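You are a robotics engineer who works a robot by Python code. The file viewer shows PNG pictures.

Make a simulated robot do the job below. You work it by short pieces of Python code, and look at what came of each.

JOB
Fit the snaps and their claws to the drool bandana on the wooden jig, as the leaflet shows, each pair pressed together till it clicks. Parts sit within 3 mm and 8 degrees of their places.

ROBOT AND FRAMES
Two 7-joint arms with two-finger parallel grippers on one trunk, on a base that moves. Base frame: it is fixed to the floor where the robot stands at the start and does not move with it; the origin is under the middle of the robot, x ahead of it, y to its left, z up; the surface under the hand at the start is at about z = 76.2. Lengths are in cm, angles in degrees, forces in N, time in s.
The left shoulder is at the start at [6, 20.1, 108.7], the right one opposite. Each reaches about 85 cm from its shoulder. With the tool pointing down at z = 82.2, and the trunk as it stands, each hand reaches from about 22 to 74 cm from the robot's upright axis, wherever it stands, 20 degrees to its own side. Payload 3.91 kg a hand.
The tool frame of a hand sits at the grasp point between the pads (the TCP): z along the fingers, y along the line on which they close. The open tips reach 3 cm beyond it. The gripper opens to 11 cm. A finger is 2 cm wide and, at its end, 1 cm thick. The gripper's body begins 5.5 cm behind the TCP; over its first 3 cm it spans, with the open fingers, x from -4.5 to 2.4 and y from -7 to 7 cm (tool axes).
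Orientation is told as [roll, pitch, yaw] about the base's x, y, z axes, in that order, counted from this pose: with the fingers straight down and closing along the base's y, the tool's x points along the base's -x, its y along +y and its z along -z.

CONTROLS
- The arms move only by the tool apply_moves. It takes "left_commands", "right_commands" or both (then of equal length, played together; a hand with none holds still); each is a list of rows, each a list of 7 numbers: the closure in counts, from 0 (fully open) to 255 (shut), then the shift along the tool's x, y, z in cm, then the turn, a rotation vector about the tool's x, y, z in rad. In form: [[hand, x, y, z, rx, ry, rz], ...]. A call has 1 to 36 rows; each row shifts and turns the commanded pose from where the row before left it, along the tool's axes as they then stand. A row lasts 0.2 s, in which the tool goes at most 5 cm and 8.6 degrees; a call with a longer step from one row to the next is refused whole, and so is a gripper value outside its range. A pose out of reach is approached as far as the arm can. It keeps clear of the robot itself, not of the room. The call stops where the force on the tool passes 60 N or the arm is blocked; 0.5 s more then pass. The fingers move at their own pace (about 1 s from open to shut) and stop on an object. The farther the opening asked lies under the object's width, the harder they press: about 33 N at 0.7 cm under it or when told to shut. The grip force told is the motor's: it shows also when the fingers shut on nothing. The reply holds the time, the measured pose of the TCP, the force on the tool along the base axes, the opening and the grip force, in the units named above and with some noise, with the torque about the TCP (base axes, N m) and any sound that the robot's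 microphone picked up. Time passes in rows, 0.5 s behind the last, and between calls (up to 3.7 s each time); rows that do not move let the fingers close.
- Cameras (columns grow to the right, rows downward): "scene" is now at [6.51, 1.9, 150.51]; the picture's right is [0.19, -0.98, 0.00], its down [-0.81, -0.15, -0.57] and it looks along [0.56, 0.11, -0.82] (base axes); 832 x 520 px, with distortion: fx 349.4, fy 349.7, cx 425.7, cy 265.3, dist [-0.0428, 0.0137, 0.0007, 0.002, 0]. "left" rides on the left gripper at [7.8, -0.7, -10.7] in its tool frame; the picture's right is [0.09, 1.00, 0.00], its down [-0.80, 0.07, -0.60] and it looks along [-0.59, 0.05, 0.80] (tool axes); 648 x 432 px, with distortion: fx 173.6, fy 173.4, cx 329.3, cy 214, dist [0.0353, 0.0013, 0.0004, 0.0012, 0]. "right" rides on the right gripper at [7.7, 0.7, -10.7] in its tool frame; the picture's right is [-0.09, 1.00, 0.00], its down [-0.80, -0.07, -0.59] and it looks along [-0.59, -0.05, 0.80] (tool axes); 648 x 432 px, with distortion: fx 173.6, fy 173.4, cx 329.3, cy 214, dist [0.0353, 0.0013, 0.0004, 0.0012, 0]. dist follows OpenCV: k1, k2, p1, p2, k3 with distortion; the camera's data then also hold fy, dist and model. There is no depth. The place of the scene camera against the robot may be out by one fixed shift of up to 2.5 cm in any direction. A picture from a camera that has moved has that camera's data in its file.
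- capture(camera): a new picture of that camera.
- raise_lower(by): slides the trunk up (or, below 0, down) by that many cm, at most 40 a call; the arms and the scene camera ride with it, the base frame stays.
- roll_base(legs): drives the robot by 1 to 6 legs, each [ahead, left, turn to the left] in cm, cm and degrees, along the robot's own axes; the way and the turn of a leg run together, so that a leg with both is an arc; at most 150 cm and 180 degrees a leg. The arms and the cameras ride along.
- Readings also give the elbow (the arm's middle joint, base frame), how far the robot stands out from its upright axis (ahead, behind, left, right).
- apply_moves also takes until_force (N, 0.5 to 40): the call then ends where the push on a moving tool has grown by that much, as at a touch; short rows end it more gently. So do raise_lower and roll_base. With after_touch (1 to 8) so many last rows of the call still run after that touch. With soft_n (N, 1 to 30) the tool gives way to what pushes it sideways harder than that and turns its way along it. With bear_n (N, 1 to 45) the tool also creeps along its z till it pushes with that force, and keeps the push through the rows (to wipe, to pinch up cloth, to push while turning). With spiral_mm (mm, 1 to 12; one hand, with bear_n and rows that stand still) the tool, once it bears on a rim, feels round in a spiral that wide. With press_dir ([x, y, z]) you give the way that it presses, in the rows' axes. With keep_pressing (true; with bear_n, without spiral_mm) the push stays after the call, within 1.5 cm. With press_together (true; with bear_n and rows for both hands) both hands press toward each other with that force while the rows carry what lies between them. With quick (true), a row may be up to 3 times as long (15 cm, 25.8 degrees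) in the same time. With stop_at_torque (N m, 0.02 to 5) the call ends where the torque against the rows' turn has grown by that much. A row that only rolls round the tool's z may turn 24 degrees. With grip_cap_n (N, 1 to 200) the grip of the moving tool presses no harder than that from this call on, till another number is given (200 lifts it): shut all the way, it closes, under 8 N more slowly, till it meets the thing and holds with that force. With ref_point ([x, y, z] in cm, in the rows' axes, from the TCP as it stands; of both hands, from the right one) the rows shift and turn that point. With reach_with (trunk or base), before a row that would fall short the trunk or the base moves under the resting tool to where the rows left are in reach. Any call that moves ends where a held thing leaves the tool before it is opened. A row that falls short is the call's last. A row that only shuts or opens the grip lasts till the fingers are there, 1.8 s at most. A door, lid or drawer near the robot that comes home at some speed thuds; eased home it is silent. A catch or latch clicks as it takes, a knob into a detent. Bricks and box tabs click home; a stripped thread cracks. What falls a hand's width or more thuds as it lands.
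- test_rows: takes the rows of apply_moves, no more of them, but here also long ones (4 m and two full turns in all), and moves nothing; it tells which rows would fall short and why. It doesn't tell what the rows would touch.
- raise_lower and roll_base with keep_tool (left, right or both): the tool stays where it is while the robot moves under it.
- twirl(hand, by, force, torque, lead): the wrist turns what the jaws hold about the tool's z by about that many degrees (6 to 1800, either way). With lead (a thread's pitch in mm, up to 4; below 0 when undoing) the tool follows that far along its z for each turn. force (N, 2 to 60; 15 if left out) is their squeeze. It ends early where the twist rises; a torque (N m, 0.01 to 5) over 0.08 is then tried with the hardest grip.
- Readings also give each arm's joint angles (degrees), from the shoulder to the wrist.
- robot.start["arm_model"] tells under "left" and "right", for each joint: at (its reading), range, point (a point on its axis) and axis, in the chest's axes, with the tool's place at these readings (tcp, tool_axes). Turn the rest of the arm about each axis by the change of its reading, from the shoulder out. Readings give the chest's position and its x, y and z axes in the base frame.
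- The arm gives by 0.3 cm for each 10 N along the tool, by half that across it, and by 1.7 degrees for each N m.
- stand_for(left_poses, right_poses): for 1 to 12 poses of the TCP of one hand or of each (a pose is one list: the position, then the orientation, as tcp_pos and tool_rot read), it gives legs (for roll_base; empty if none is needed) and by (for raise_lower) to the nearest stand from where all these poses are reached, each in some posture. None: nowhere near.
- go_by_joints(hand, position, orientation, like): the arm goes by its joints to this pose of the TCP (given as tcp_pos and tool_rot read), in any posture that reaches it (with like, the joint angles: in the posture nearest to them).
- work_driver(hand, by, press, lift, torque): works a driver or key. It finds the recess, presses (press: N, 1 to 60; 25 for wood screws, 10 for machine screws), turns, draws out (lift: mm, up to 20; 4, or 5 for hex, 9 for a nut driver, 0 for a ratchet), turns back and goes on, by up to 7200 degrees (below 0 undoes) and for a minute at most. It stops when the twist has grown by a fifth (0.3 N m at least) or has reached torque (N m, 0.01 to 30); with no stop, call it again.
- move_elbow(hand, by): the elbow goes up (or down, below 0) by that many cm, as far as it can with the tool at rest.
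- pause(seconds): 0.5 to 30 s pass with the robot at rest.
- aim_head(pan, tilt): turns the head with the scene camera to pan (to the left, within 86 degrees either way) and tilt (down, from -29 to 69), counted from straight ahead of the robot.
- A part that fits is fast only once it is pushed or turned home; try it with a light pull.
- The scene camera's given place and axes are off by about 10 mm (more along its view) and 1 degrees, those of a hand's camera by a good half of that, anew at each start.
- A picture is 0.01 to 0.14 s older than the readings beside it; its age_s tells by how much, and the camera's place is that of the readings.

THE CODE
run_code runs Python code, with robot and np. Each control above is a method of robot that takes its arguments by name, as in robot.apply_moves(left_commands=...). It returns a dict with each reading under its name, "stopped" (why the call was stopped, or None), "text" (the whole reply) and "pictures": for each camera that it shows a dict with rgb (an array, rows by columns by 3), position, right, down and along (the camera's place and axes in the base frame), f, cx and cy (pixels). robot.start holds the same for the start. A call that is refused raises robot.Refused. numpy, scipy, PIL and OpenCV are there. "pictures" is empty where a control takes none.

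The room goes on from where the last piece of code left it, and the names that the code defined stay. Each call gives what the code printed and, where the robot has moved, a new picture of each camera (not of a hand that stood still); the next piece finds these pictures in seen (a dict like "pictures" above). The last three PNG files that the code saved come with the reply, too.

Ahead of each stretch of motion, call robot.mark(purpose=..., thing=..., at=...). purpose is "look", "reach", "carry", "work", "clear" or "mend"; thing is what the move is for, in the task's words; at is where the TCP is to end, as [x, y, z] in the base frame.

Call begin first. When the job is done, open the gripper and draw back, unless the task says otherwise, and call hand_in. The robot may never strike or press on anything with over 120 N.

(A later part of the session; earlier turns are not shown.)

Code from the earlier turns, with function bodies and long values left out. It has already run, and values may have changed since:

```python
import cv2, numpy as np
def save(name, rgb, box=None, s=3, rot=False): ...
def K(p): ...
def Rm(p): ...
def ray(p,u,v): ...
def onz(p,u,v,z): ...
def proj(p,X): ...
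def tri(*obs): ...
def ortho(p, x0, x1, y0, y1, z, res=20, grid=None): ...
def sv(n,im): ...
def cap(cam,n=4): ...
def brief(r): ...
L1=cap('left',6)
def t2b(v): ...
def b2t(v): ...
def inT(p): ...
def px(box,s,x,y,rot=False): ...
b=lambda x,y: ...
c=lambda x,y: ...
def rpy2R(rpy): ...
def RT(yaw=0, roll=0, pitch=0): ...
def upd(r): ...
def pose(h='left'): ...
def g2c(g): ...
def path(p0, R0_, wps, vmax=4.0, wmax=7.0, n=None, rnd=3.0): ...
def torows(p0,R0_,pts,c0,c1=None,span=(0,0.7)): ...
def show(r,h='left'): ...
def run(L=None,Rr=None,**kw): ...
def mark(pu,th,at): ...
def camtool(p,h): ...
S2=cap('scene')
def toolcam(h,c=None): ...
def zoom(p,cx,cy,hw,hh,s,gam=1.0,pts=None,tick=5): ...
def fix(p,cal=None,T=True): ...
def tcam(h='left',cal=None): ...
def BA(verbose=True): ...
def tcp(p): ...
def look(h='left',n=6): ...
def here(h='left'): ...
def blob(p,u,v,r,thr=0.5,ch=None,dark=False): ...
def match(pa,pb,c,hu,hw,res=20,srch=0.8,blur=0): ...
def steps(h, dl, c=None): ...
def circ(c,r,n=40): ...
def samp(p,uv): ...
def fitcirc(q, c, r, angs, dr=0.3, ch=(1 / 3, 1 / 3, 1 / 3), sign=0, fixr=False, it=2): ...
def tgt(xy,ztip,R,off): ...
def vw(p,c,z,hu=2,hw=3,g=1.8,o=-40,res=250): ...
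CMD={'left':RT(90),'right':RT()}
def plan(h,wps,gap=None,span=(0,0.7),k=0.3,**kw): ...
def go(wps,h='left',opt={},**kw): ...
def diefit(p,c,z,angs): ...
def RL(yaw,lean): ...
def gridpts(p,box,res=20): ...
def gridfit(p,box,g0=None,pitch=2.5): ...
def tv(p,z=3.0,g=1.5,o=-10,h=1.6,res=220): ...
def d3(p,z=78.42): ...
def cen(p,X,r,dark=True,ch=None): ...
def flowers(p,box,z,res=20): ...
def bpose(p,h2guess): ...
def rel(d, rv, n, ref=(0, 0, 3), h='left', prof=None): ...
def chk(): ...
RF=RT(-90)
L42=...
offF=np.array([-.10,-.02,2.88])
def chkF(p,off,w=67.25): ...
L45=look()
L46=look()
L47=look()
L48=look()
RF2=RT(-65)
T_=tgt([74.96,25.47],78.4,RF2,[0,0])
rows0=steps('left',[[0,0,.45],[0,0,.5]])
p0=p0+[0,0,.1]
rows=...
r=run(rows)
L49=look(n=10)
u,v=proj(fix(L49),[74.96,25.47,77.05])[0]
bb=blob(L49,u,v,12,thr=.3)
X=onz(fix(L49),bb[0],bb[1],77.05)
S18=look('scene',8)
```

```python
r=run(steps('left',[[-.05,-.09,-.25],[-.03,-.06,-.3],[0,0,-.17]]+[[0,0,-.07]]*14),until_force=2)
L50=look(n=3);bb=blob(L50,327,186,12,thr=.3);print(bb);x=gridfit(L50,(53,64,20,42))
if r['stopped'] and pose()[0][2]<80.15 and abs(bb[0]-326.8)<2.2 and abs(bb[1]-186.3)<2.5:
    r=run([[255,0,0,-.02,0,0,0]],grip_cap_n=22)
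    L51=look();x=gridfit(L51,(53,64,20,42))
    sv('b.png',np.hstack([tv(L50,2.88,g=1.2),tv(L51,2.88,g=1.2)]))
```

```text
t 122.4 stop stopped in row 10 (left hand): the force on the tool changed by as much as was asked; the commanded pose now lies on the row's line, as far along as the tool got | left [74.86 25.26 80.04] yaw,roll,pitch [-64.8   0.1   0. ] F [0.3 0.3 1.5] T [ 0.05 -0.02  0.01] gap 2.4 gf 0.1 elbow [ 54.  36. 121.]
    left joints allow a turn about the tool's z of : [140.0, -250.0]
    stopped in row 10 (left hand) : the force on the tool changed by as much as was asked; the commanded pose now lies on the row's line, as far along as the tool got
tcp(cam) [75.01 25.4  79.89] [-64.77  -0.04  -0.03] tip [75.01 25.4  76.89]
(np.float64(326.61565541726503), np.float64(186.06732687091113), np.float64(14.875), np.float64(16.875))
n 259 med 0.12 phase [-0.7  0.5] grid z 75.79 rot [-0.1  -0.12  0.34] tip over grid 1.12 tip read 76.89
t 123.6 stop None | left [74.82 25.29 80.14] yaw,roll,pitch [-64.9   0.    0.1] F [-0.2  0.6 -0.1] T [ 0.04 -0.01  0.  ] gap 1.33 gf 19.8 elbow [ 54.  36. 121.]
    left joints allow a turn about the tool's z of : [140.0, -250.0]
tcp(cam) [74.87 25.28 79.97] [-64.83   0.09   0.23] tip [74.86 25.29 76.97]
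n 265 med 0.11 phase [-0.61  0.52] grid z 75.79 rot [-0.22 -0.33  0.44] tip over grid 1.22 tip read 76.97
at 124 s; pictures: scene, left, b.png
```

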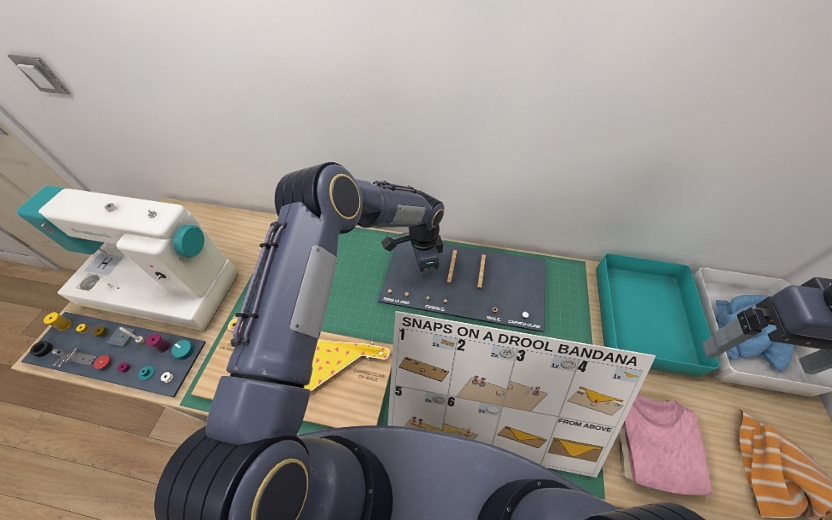

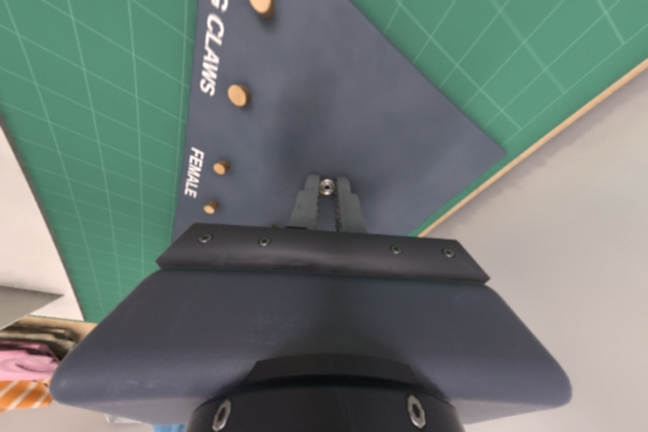

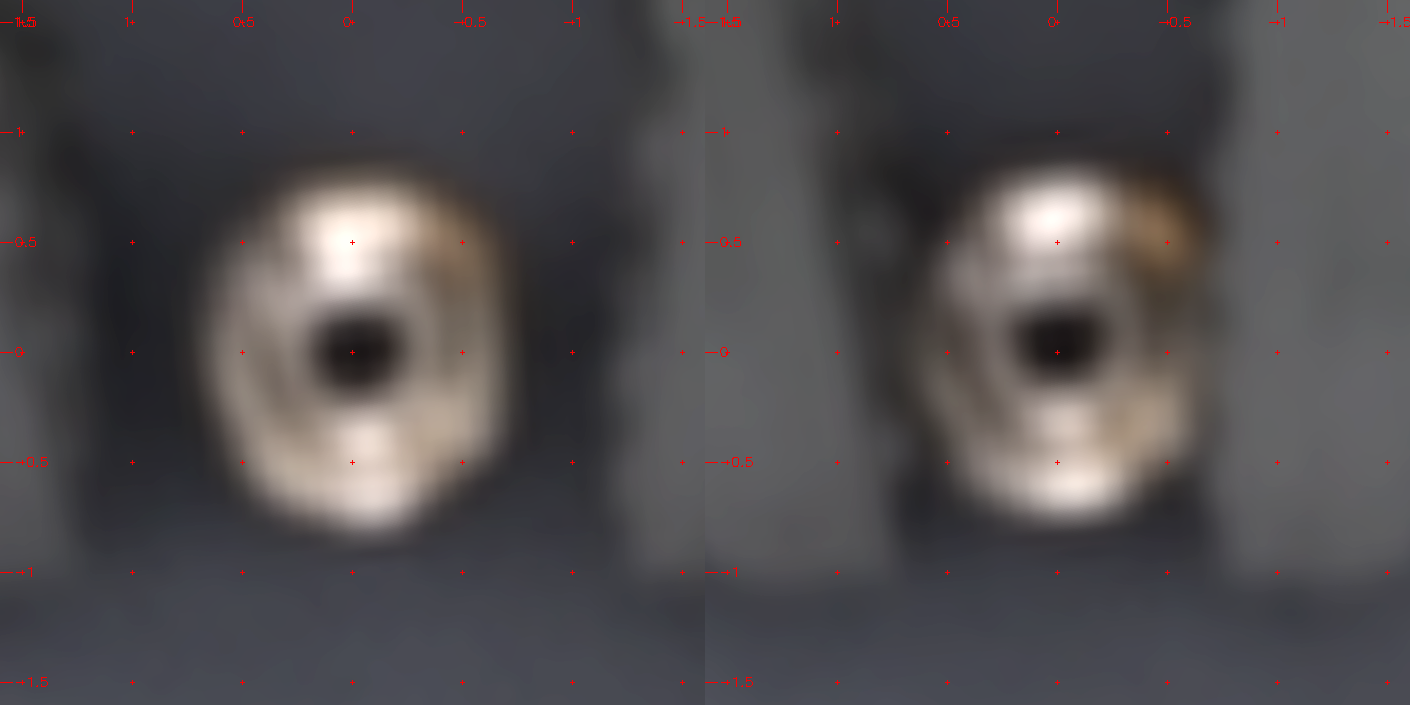

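```python
offF=np.array([-.04,-.02,2.9])
T_=tgt([50.1,67.25],81.0,RF2,offF)
mark('carry','second female snap',tgt([50.1,67.25],78.9,RF2,offF))
rows0=steps('left',[[0,0,0],[0,0,.2],[0,0,.6]]);p0,_=here();p0=p0+[0,0,.9]
rows=rows0+torows(p0,RF2,path(p0,RF2,[(p0+[0,0,4.5],RF2),([64,44,86],RF2),(T_+[0,-1,2.5],RF2),(T_,RF2)],vmax=3.4,rnd=4),255)
r=run(rows,grip_cap_n=14)
L52=look()
def chkG(p,off):
    x=gridfit(p,(55,75,55,70));zg=fix(p)['position'][2]-x[2];t,R=tcp(p)
    sv('a.png',vw(p,[50.2,66],zg+2.81,2.4,3.2,g=1.2,o=0,res=220))
    h=fitcirc(fix(p),[50.1,67.25,zg+2.81],.42,np.arange(0,360,20),ch=(1,0,-1),sign=1,dr=.3,it=3,fixr=True)
    q=dict(p);q['position']=p['position']+np.array([0,0,75.93-zg])
    m=match(L42,q,[49.9,68.5,78.74],1.6,.35,srch=.4);m2=match(L42,q,[44.8,67,77.5],1.2,2.0,srch=.4)
    print('hole',h,'held',(t+R@off).round(3),'\n hole by strap end',(np.array([50.07,67.26,0])+m[2]).round(3),m[1],'by text',(np.array([50.07,67.26,0])+m2[2]).round(3),m2[1])
chkG(L52,offF)
sv('b.png',np.hstack([tv(L51,2.88,g=1.2),tv(L52,2.88,g=1.2)]))
```

```text
t 129.2 stop None | left [50.08 67.43 83.86] yaw,roll,pitch [-64.9   0.    0.1] F [ 1.   0.3 -0.3] T [ 0.02 -0.01 -0.01] gap 1.38 gf 13.7 elbow [ 34.  61. 131.]
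    left joints allow a turn about the tool's z of : [100.0, -330.0]
tcp(cam) [50.1  67.44 83.75] [-64.8    0.06   0.12] tip [50.09 67.44 80.75]
n 374 med 0.45 phase [-0.68  0.28] grid z 75.78 rot [-0.17 -0.03 -0.13] tip over grid 4.99 tip read 80.75
hole (array([50.039, 67.312, 78.589]), 0.42, np.float64(0.104)) held [50.094 67.4   80.852] 
 hole by strap end [50.028 67.275  0.   ] 0.8904711 by text [50.013 67.265  0.   ] 0.96857053
at 129 s; pictures: scene, left, a.png, b.png
```

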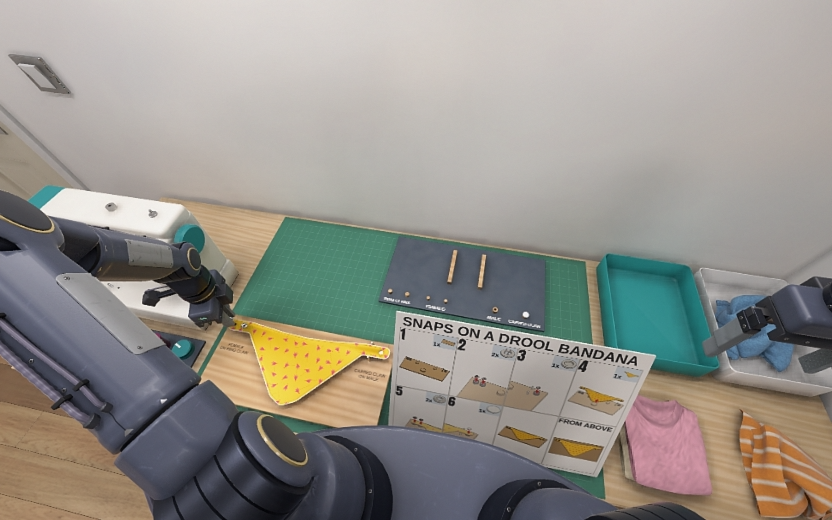

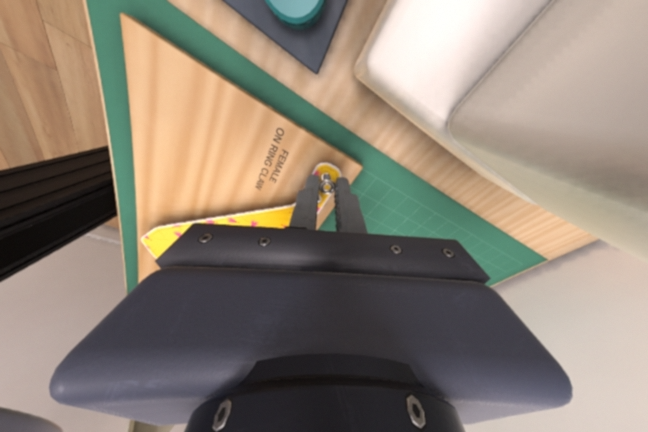

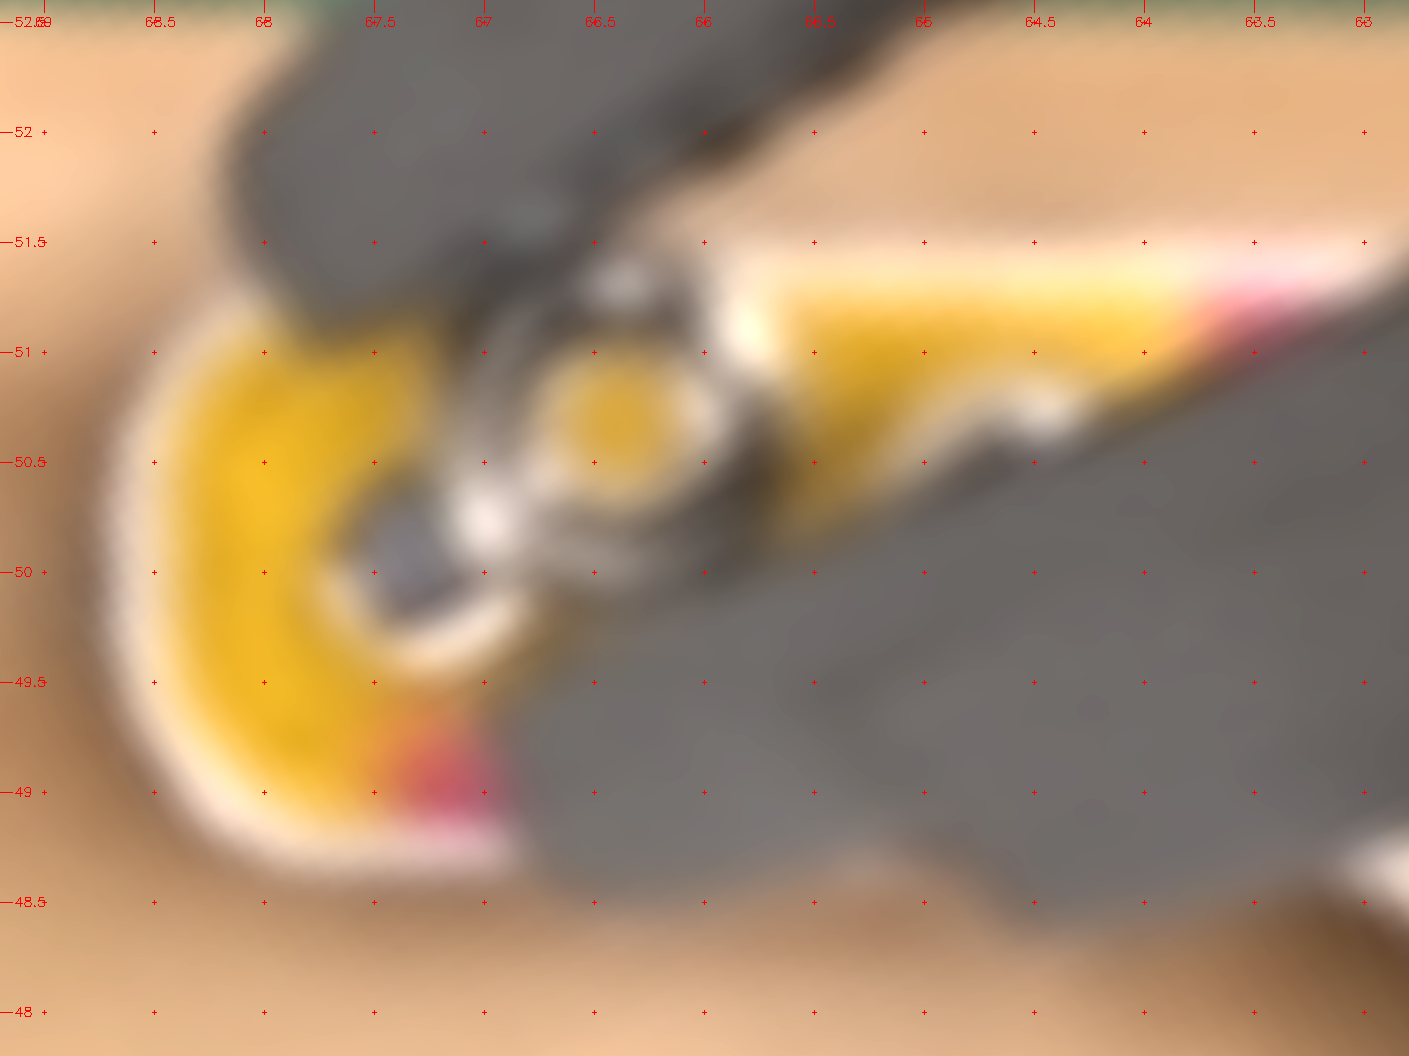

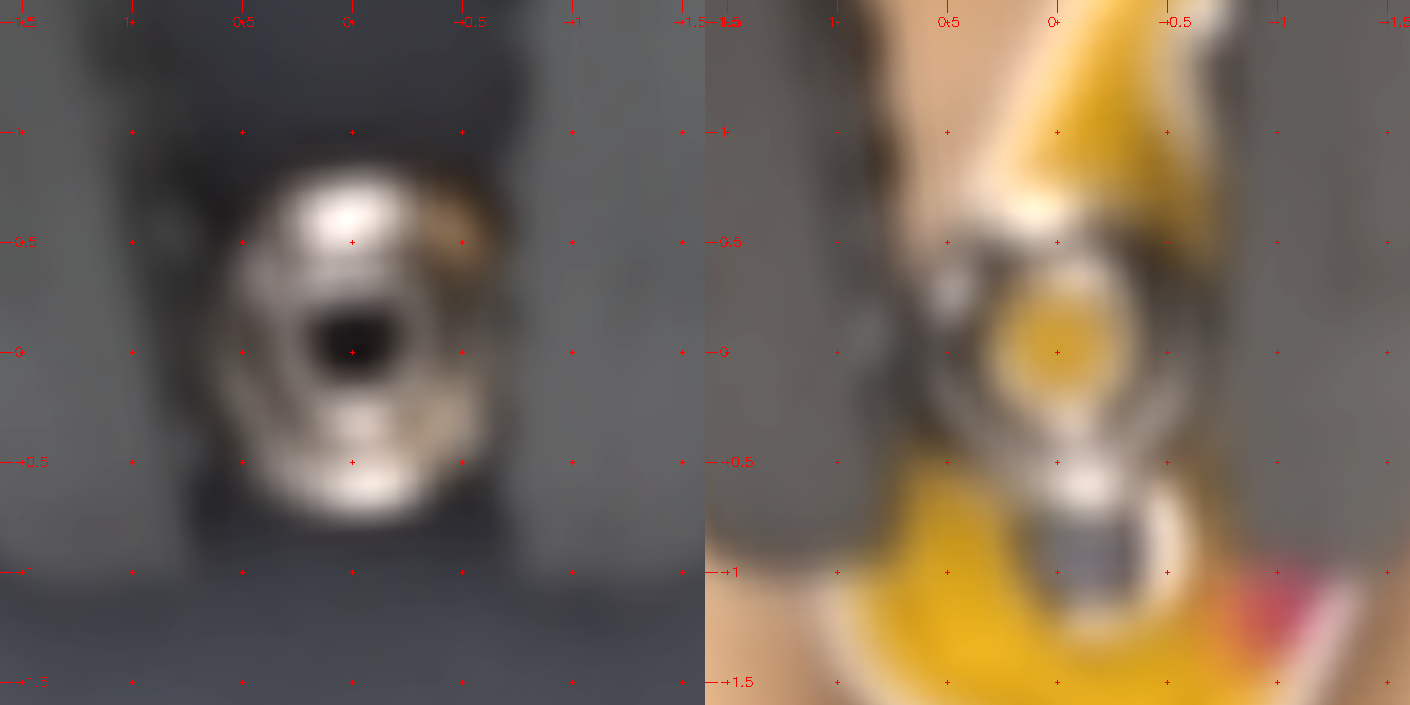

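```python
r=run(steps('left',[[-.03,-.06,-.3],[-.03,-.06,-.5],[0,0,-.4],[0,0,-.2]]))
L53=look();chkG(L53,offF)
```

```text
t 130.2 stop None | left [49.93 67.14 82.55] yaw,roll,pitch [-64.9   0.    0.1] F [-0.3 -0.2 -0.1] T [ 0.01  0.   -0.01] gap 1.38 gf 13.7 elbow [ 35.  61. 130.]
    left joints allow a turn about the tool's z of : [100.0, -330.0]
tcp(cam) [49.98 67.29 82.45] [-64.74   0.05   0.17] tip [49.97 67.29 79.45]
n 342 med 0.48 phase [-0.68  0.34] grid z 75.83 rot [-0.39 -0.05 -0.12] tip over grid 3.67 tip read 79.45
hole (array([50.106, 67.386, 78.636]), 0.42, np.float64(0.105)) held [49.967 67.248 79.548] 
 hole by strap end [49.91 67.37  0.  ] 0.6336855 by text [50.024 67.35   0.   ] 0.97677606
at 130 s; pictures: scene, left, a.png
```

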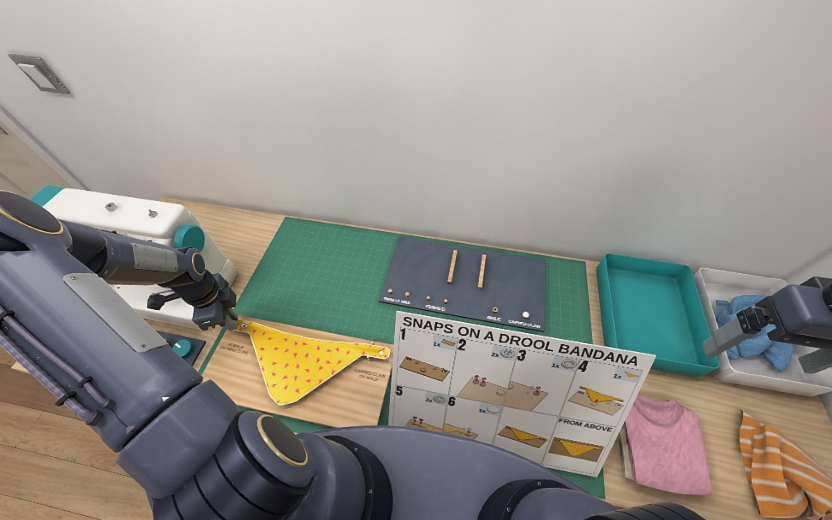

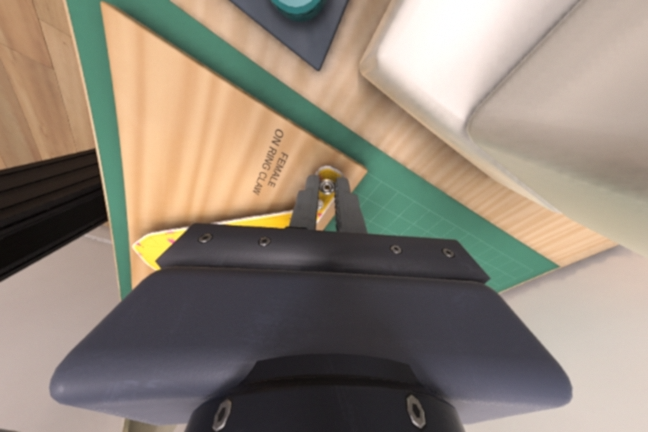

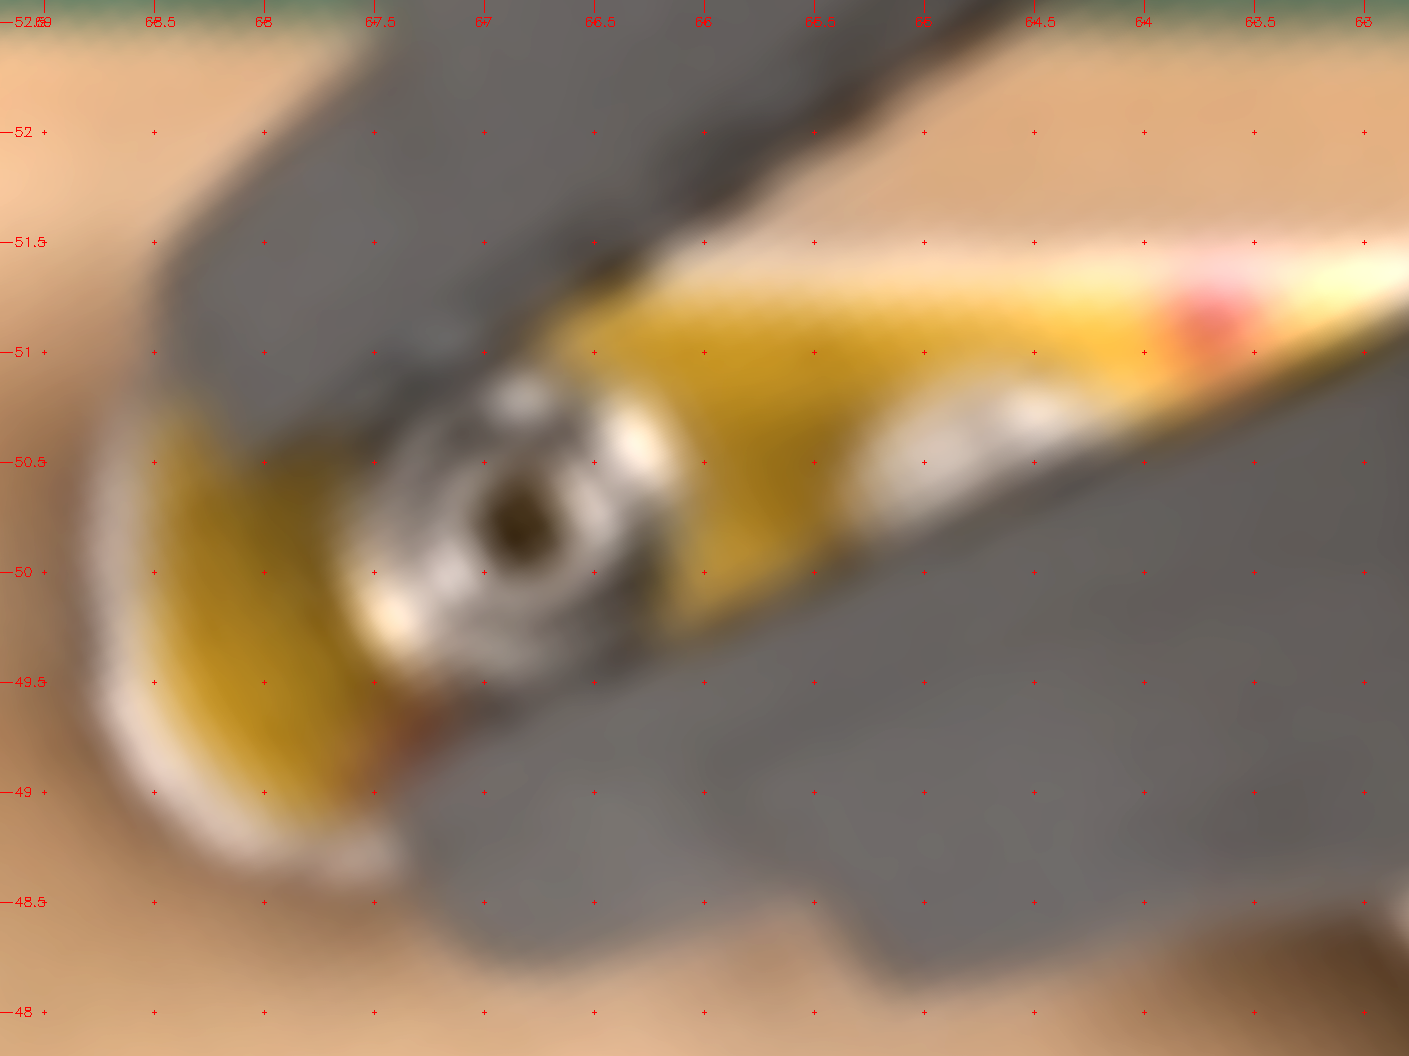

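```python
r=run(steps('left',[[.07,.09,-.1]]+[[0,0,-.06]]*16),until_force=2)
L54=look();chkG(L54,offF)
sv('b.png',np.hstack([tv(L53,2.88,g=1.2),tv(L54,2.88,g=1.2)]))
```

```text
t 132.8 stop stopped in row 10 (left hand): the force on the tool changed by as much as was asked; the commanded pose now lies on the row's line, as far along as the tool got | left [50.14 67.28 82.14] yaw,roll,pitch [-64.9   0.    0.1] F [-0.6 -0.8  0.2] T [-0.01 -0.02  0.  ] gap 1.38 gf 14.1 elbow [ 35.  61. 129.]
    left joints allow a turn about the tool's z of : [100.0, -330.0]
    stopped in row 10 (left hand) : the force on the tool changed by as much as was asked; the commanded pose now lies on the row's line, as far along as the tool got
tcp(cam) [50.2  67.36 81.93] [-64.85   0.01   0.15] tip [50.19 67.36 78.93]
n 321 med 0.55 phase [-0.65  0.46] grid z 75.36 rot [-0.49  0.95 -0.28] tip over grid 3.57 tip read 78.93
hole (array([50.257, 67.306, 78.17 ]), 0.42, np.float64(0.047)) held [50.189 67.316 79.035] 
 hole by strap end [50.179 67.205  0.   ] 0.7115451 by text [50.075 67.141  0.   ] 0.94985735
at 133 s; pictures: scene, left, a.png, b.png
```

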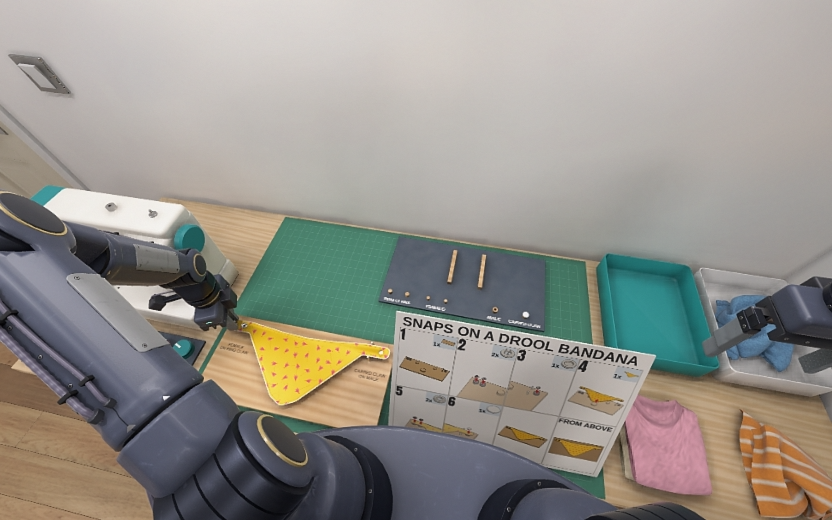

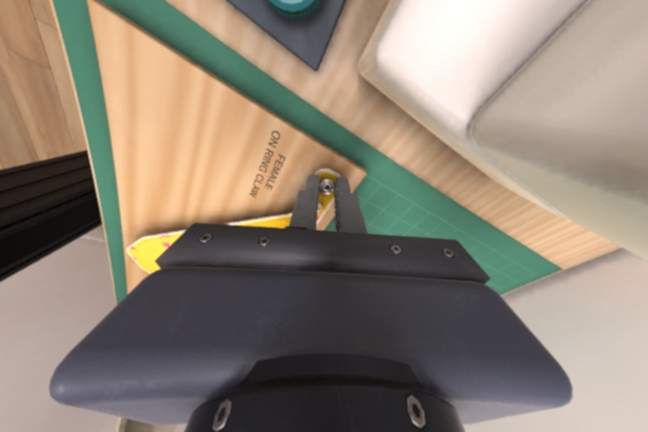

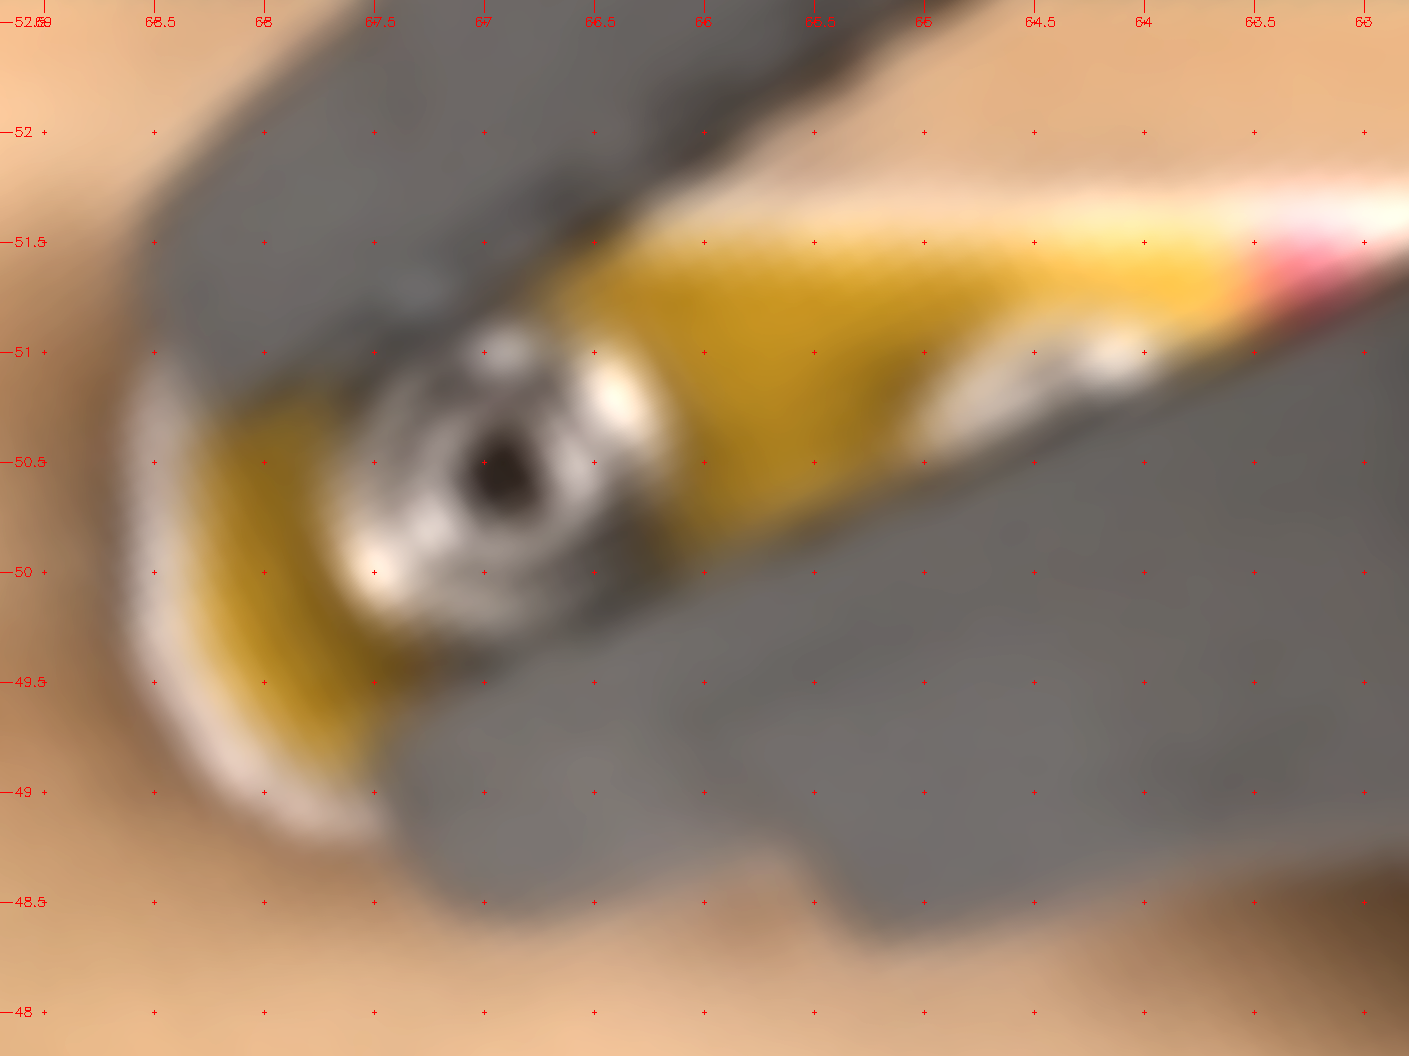

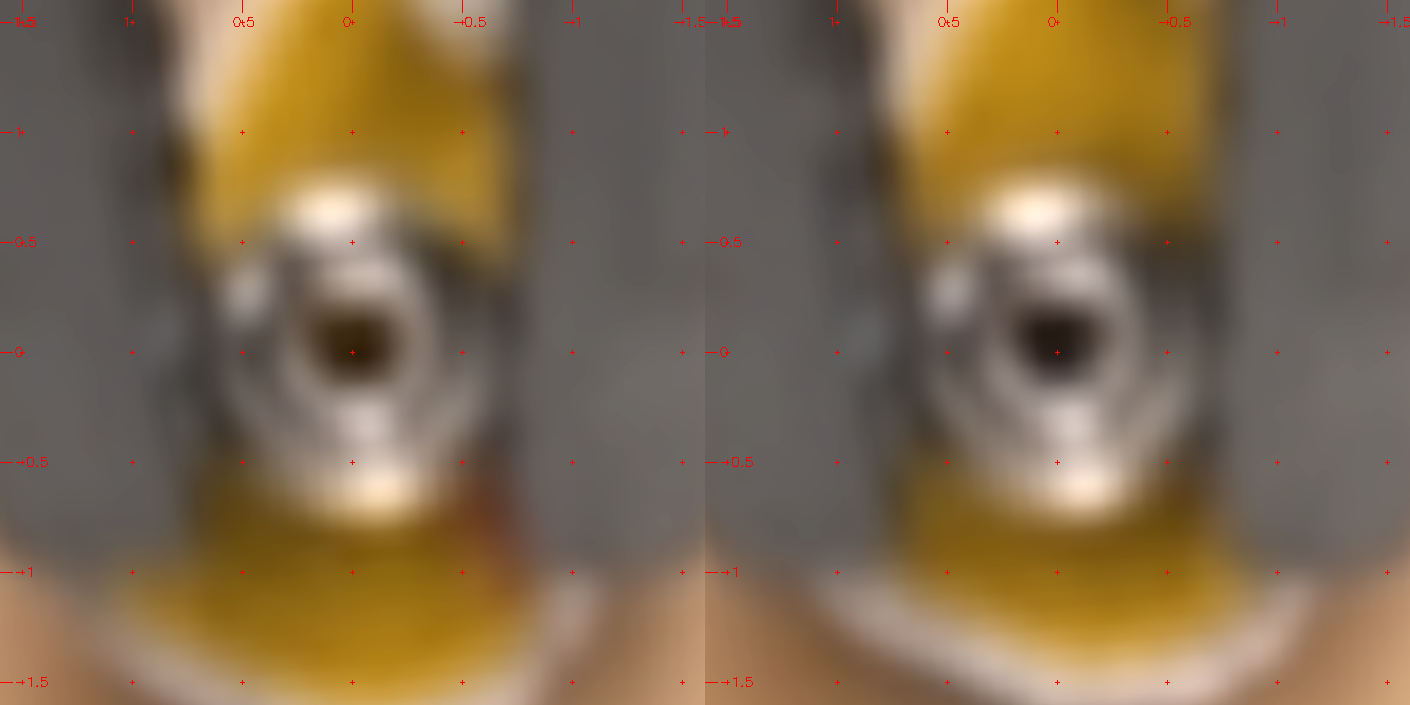

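```python
mark('work','press second female snap onto its ring claw',[50.15,67.35,81.9])
r=run(steps('left',[[-.03,.04,0]])+[[255,0,0,0,0,0,0]]*5,bear_n=10)
L55=look();t,R=tcp(L55);zt=t[2]-3.2
sv('a.png',vw(L55,[50.2,66],zt,2.4,3.2,g=1.2,o=0,res=220));print(t+R@offF)
sv('b.png',np.hstack([tv(L54,2.88,g=1.2),tv(L55,2.88,g=1.2)]))
```

```text
t 134.1 stop None | left [50.24 67.14 81.96] yaw,roll,pitch [-64.9   0.1   0. ] F [-1.1 -0.8 10.4] T [-0.02  0.06  0.  ] gap 1.38 gf 14.1 elbow [ 35.  61. 129.]
    left_mean force : [-0.86, -0.46, 9.71]
    right_mean force : [-0.15, -0.19, -0.08]
    left joints allow a turn about the tool's z of : [100.0, -330.0]
    heard : snap
tcp(cam) [50.1  67.34 81.87] [-64.85   0.07   0.13] tip [50.1  67.34 78.87]
[50.09601419 67.29854779 78.96934407]
at 134 s; pictures: scene, a.png, b.png
```

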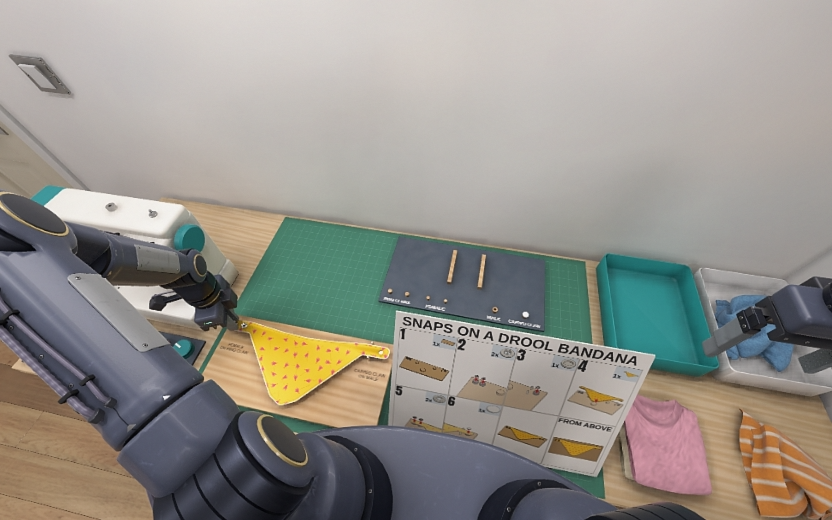

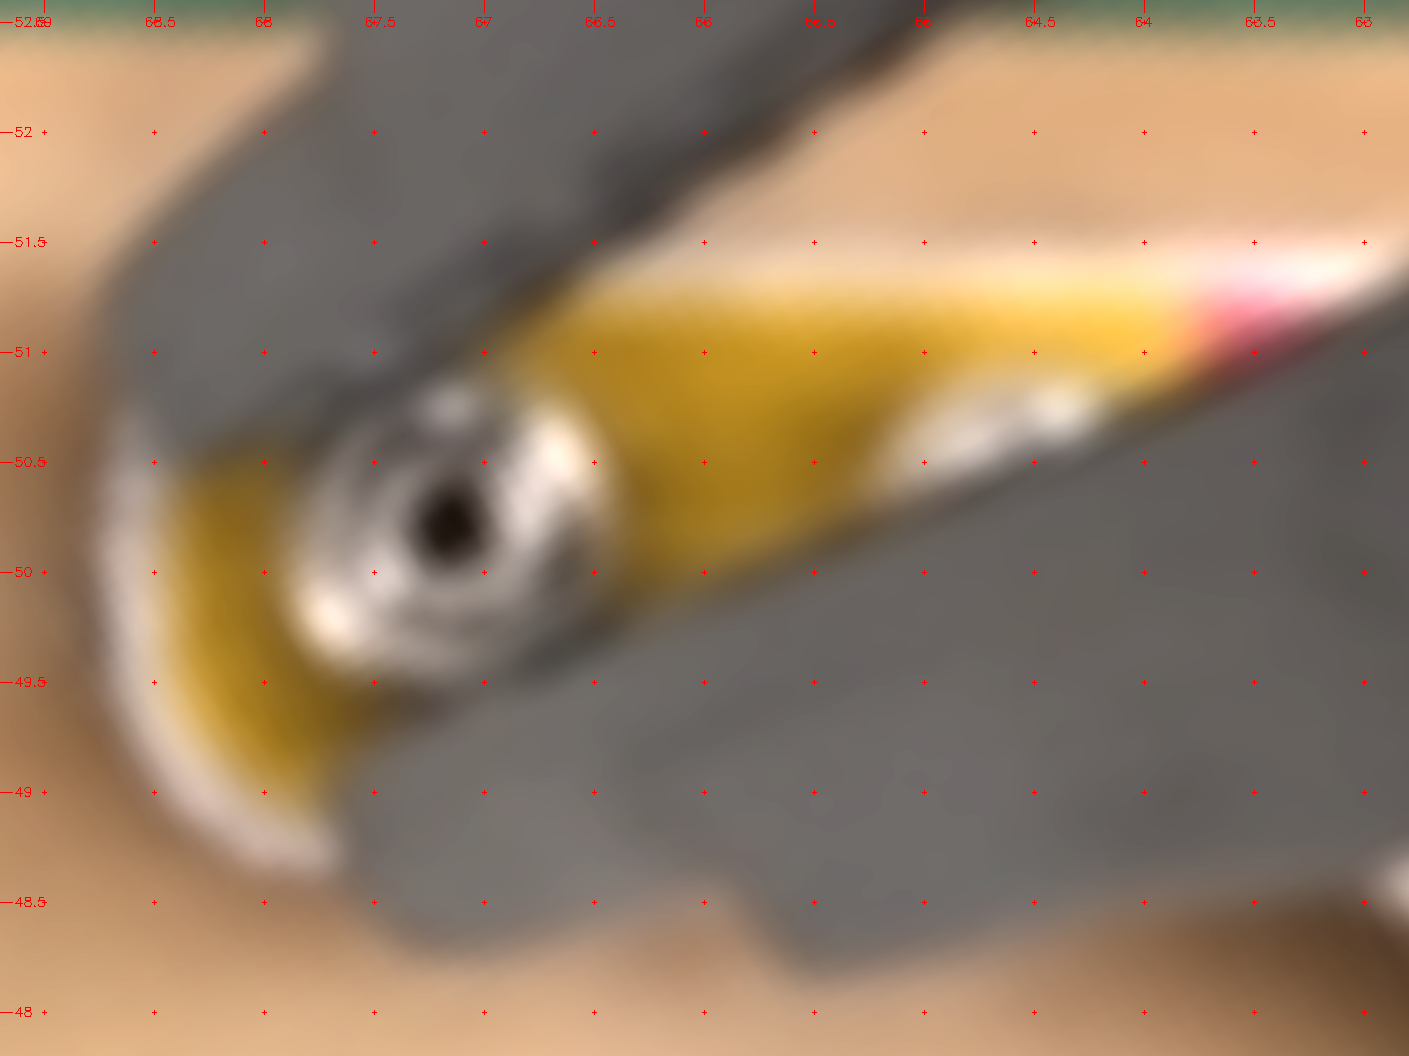

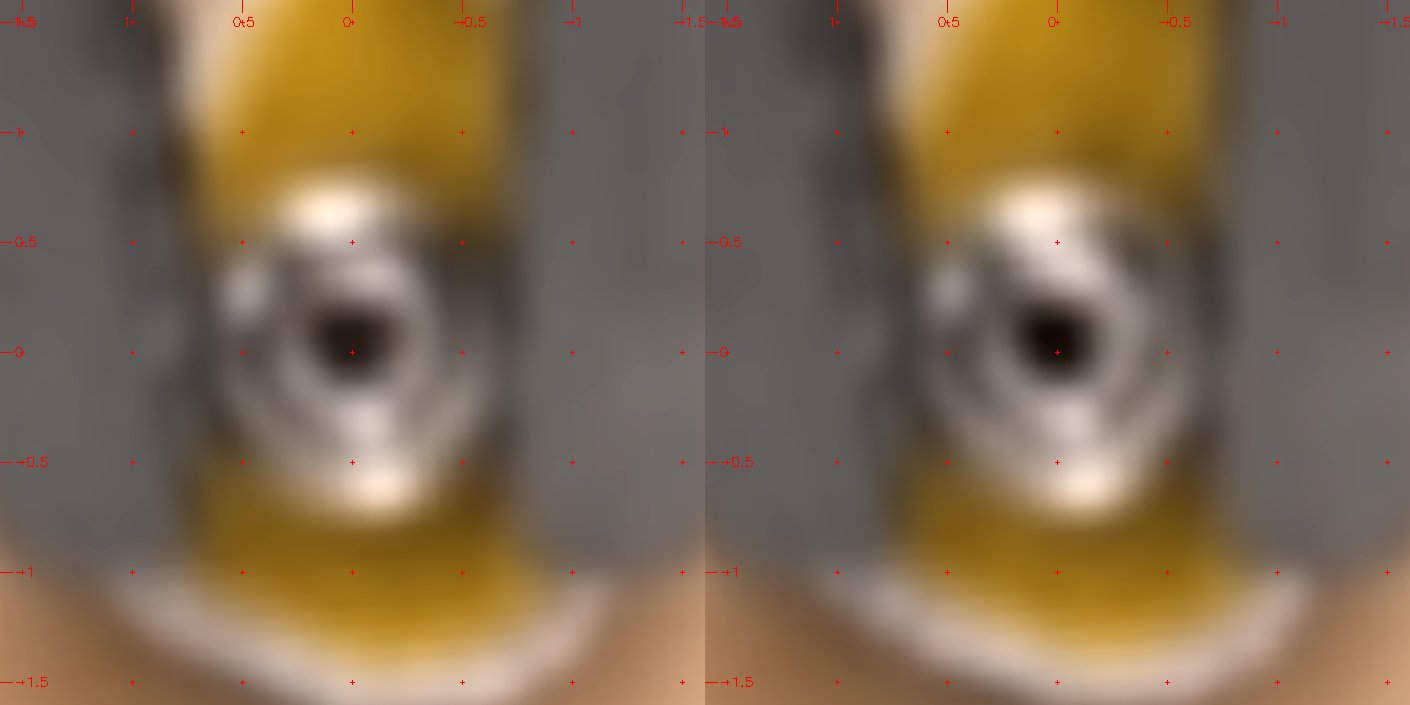

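```python
mark('clear','second female snap',[50.1,67.3,83])
r=run(steps('left',[[0,0,.15],[0,0,.12]])+[[g2c(2.4),0,0,0,0,0,0]])
L56=look();t,R=tcp(L56)
sv('a.png',vw(L56,[50.2,66],t[2]-3.25,2.4,3.2,g=1.2,o=0,res=220))
RC=RL(-100,2)
T_=tgt([66.3,-1.75],79.3,RC,[0,0])
mark('reach','capped claw',T_-[0,0,1.3])
p,_=here()
r=go([(p+[0,-.5,4.5],RF2),([63,40,88],RT(-85)),(T_+[0,2,4],RC),(T_,RC)],rnd=4)
L57=look();x=gridfit(L57,(53,64,-12,10));zg=fix(L57)['position'][2]-x[2]
sv('b.png',vw(L57,[66.3,-1.7],zg+2.2,g=1.1,o=-10))
print(fitcirc(fix(L57),[66.3,-1.75,zg+2.17],.76,np.arange(0,360,15),sign=-1,dr=.3,it=3))
```

```text
t 135.2 stop None | left [50.23 67.15 81.96] yaw,roll,pitch [-64.9   0.1  -0.2] F [-0.7  0.   2.6] T [-0.06  0.   -0.06] gap 2.37 gf 0.0 elbow [ 35.  61. 129.]
    left joints allow a turn about the tool's z of : [100.0, -330.0]
tcp(cam) [50.09 67.32 81.96] [-64.8   -0.14   0.02] tip [50.09 67.31 78.96]
t 140.6 stop None | left [66.34 -1.64 81.99] yaw,roll,pitch [-100.2   -1.8    0.4] F [-0.   1.8  0. ] T [0.   0.   0.03] gap 2.37 gf 0.1 elbow [ 51.  20. 120.]
    left joints allow a turn about the tool's z of : [130.0, -250.0]
tcp(cam) [66.34 -1.4  82.06] [-100.16   -1.88    0.51] tip [66.31 -1.5  79.06]
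n 735 med 0.14 phase [-0.52  0.82] grid z 75.8 rot [ 0.07 -0.42  0.23] tip over grid 3.25 tip read 79.06
(array([66.326, -1.633, 77.973]), np.float64(0.782), np.float64(0.009))
at 141 s; pictures: scene, left, a.png, b.png
```

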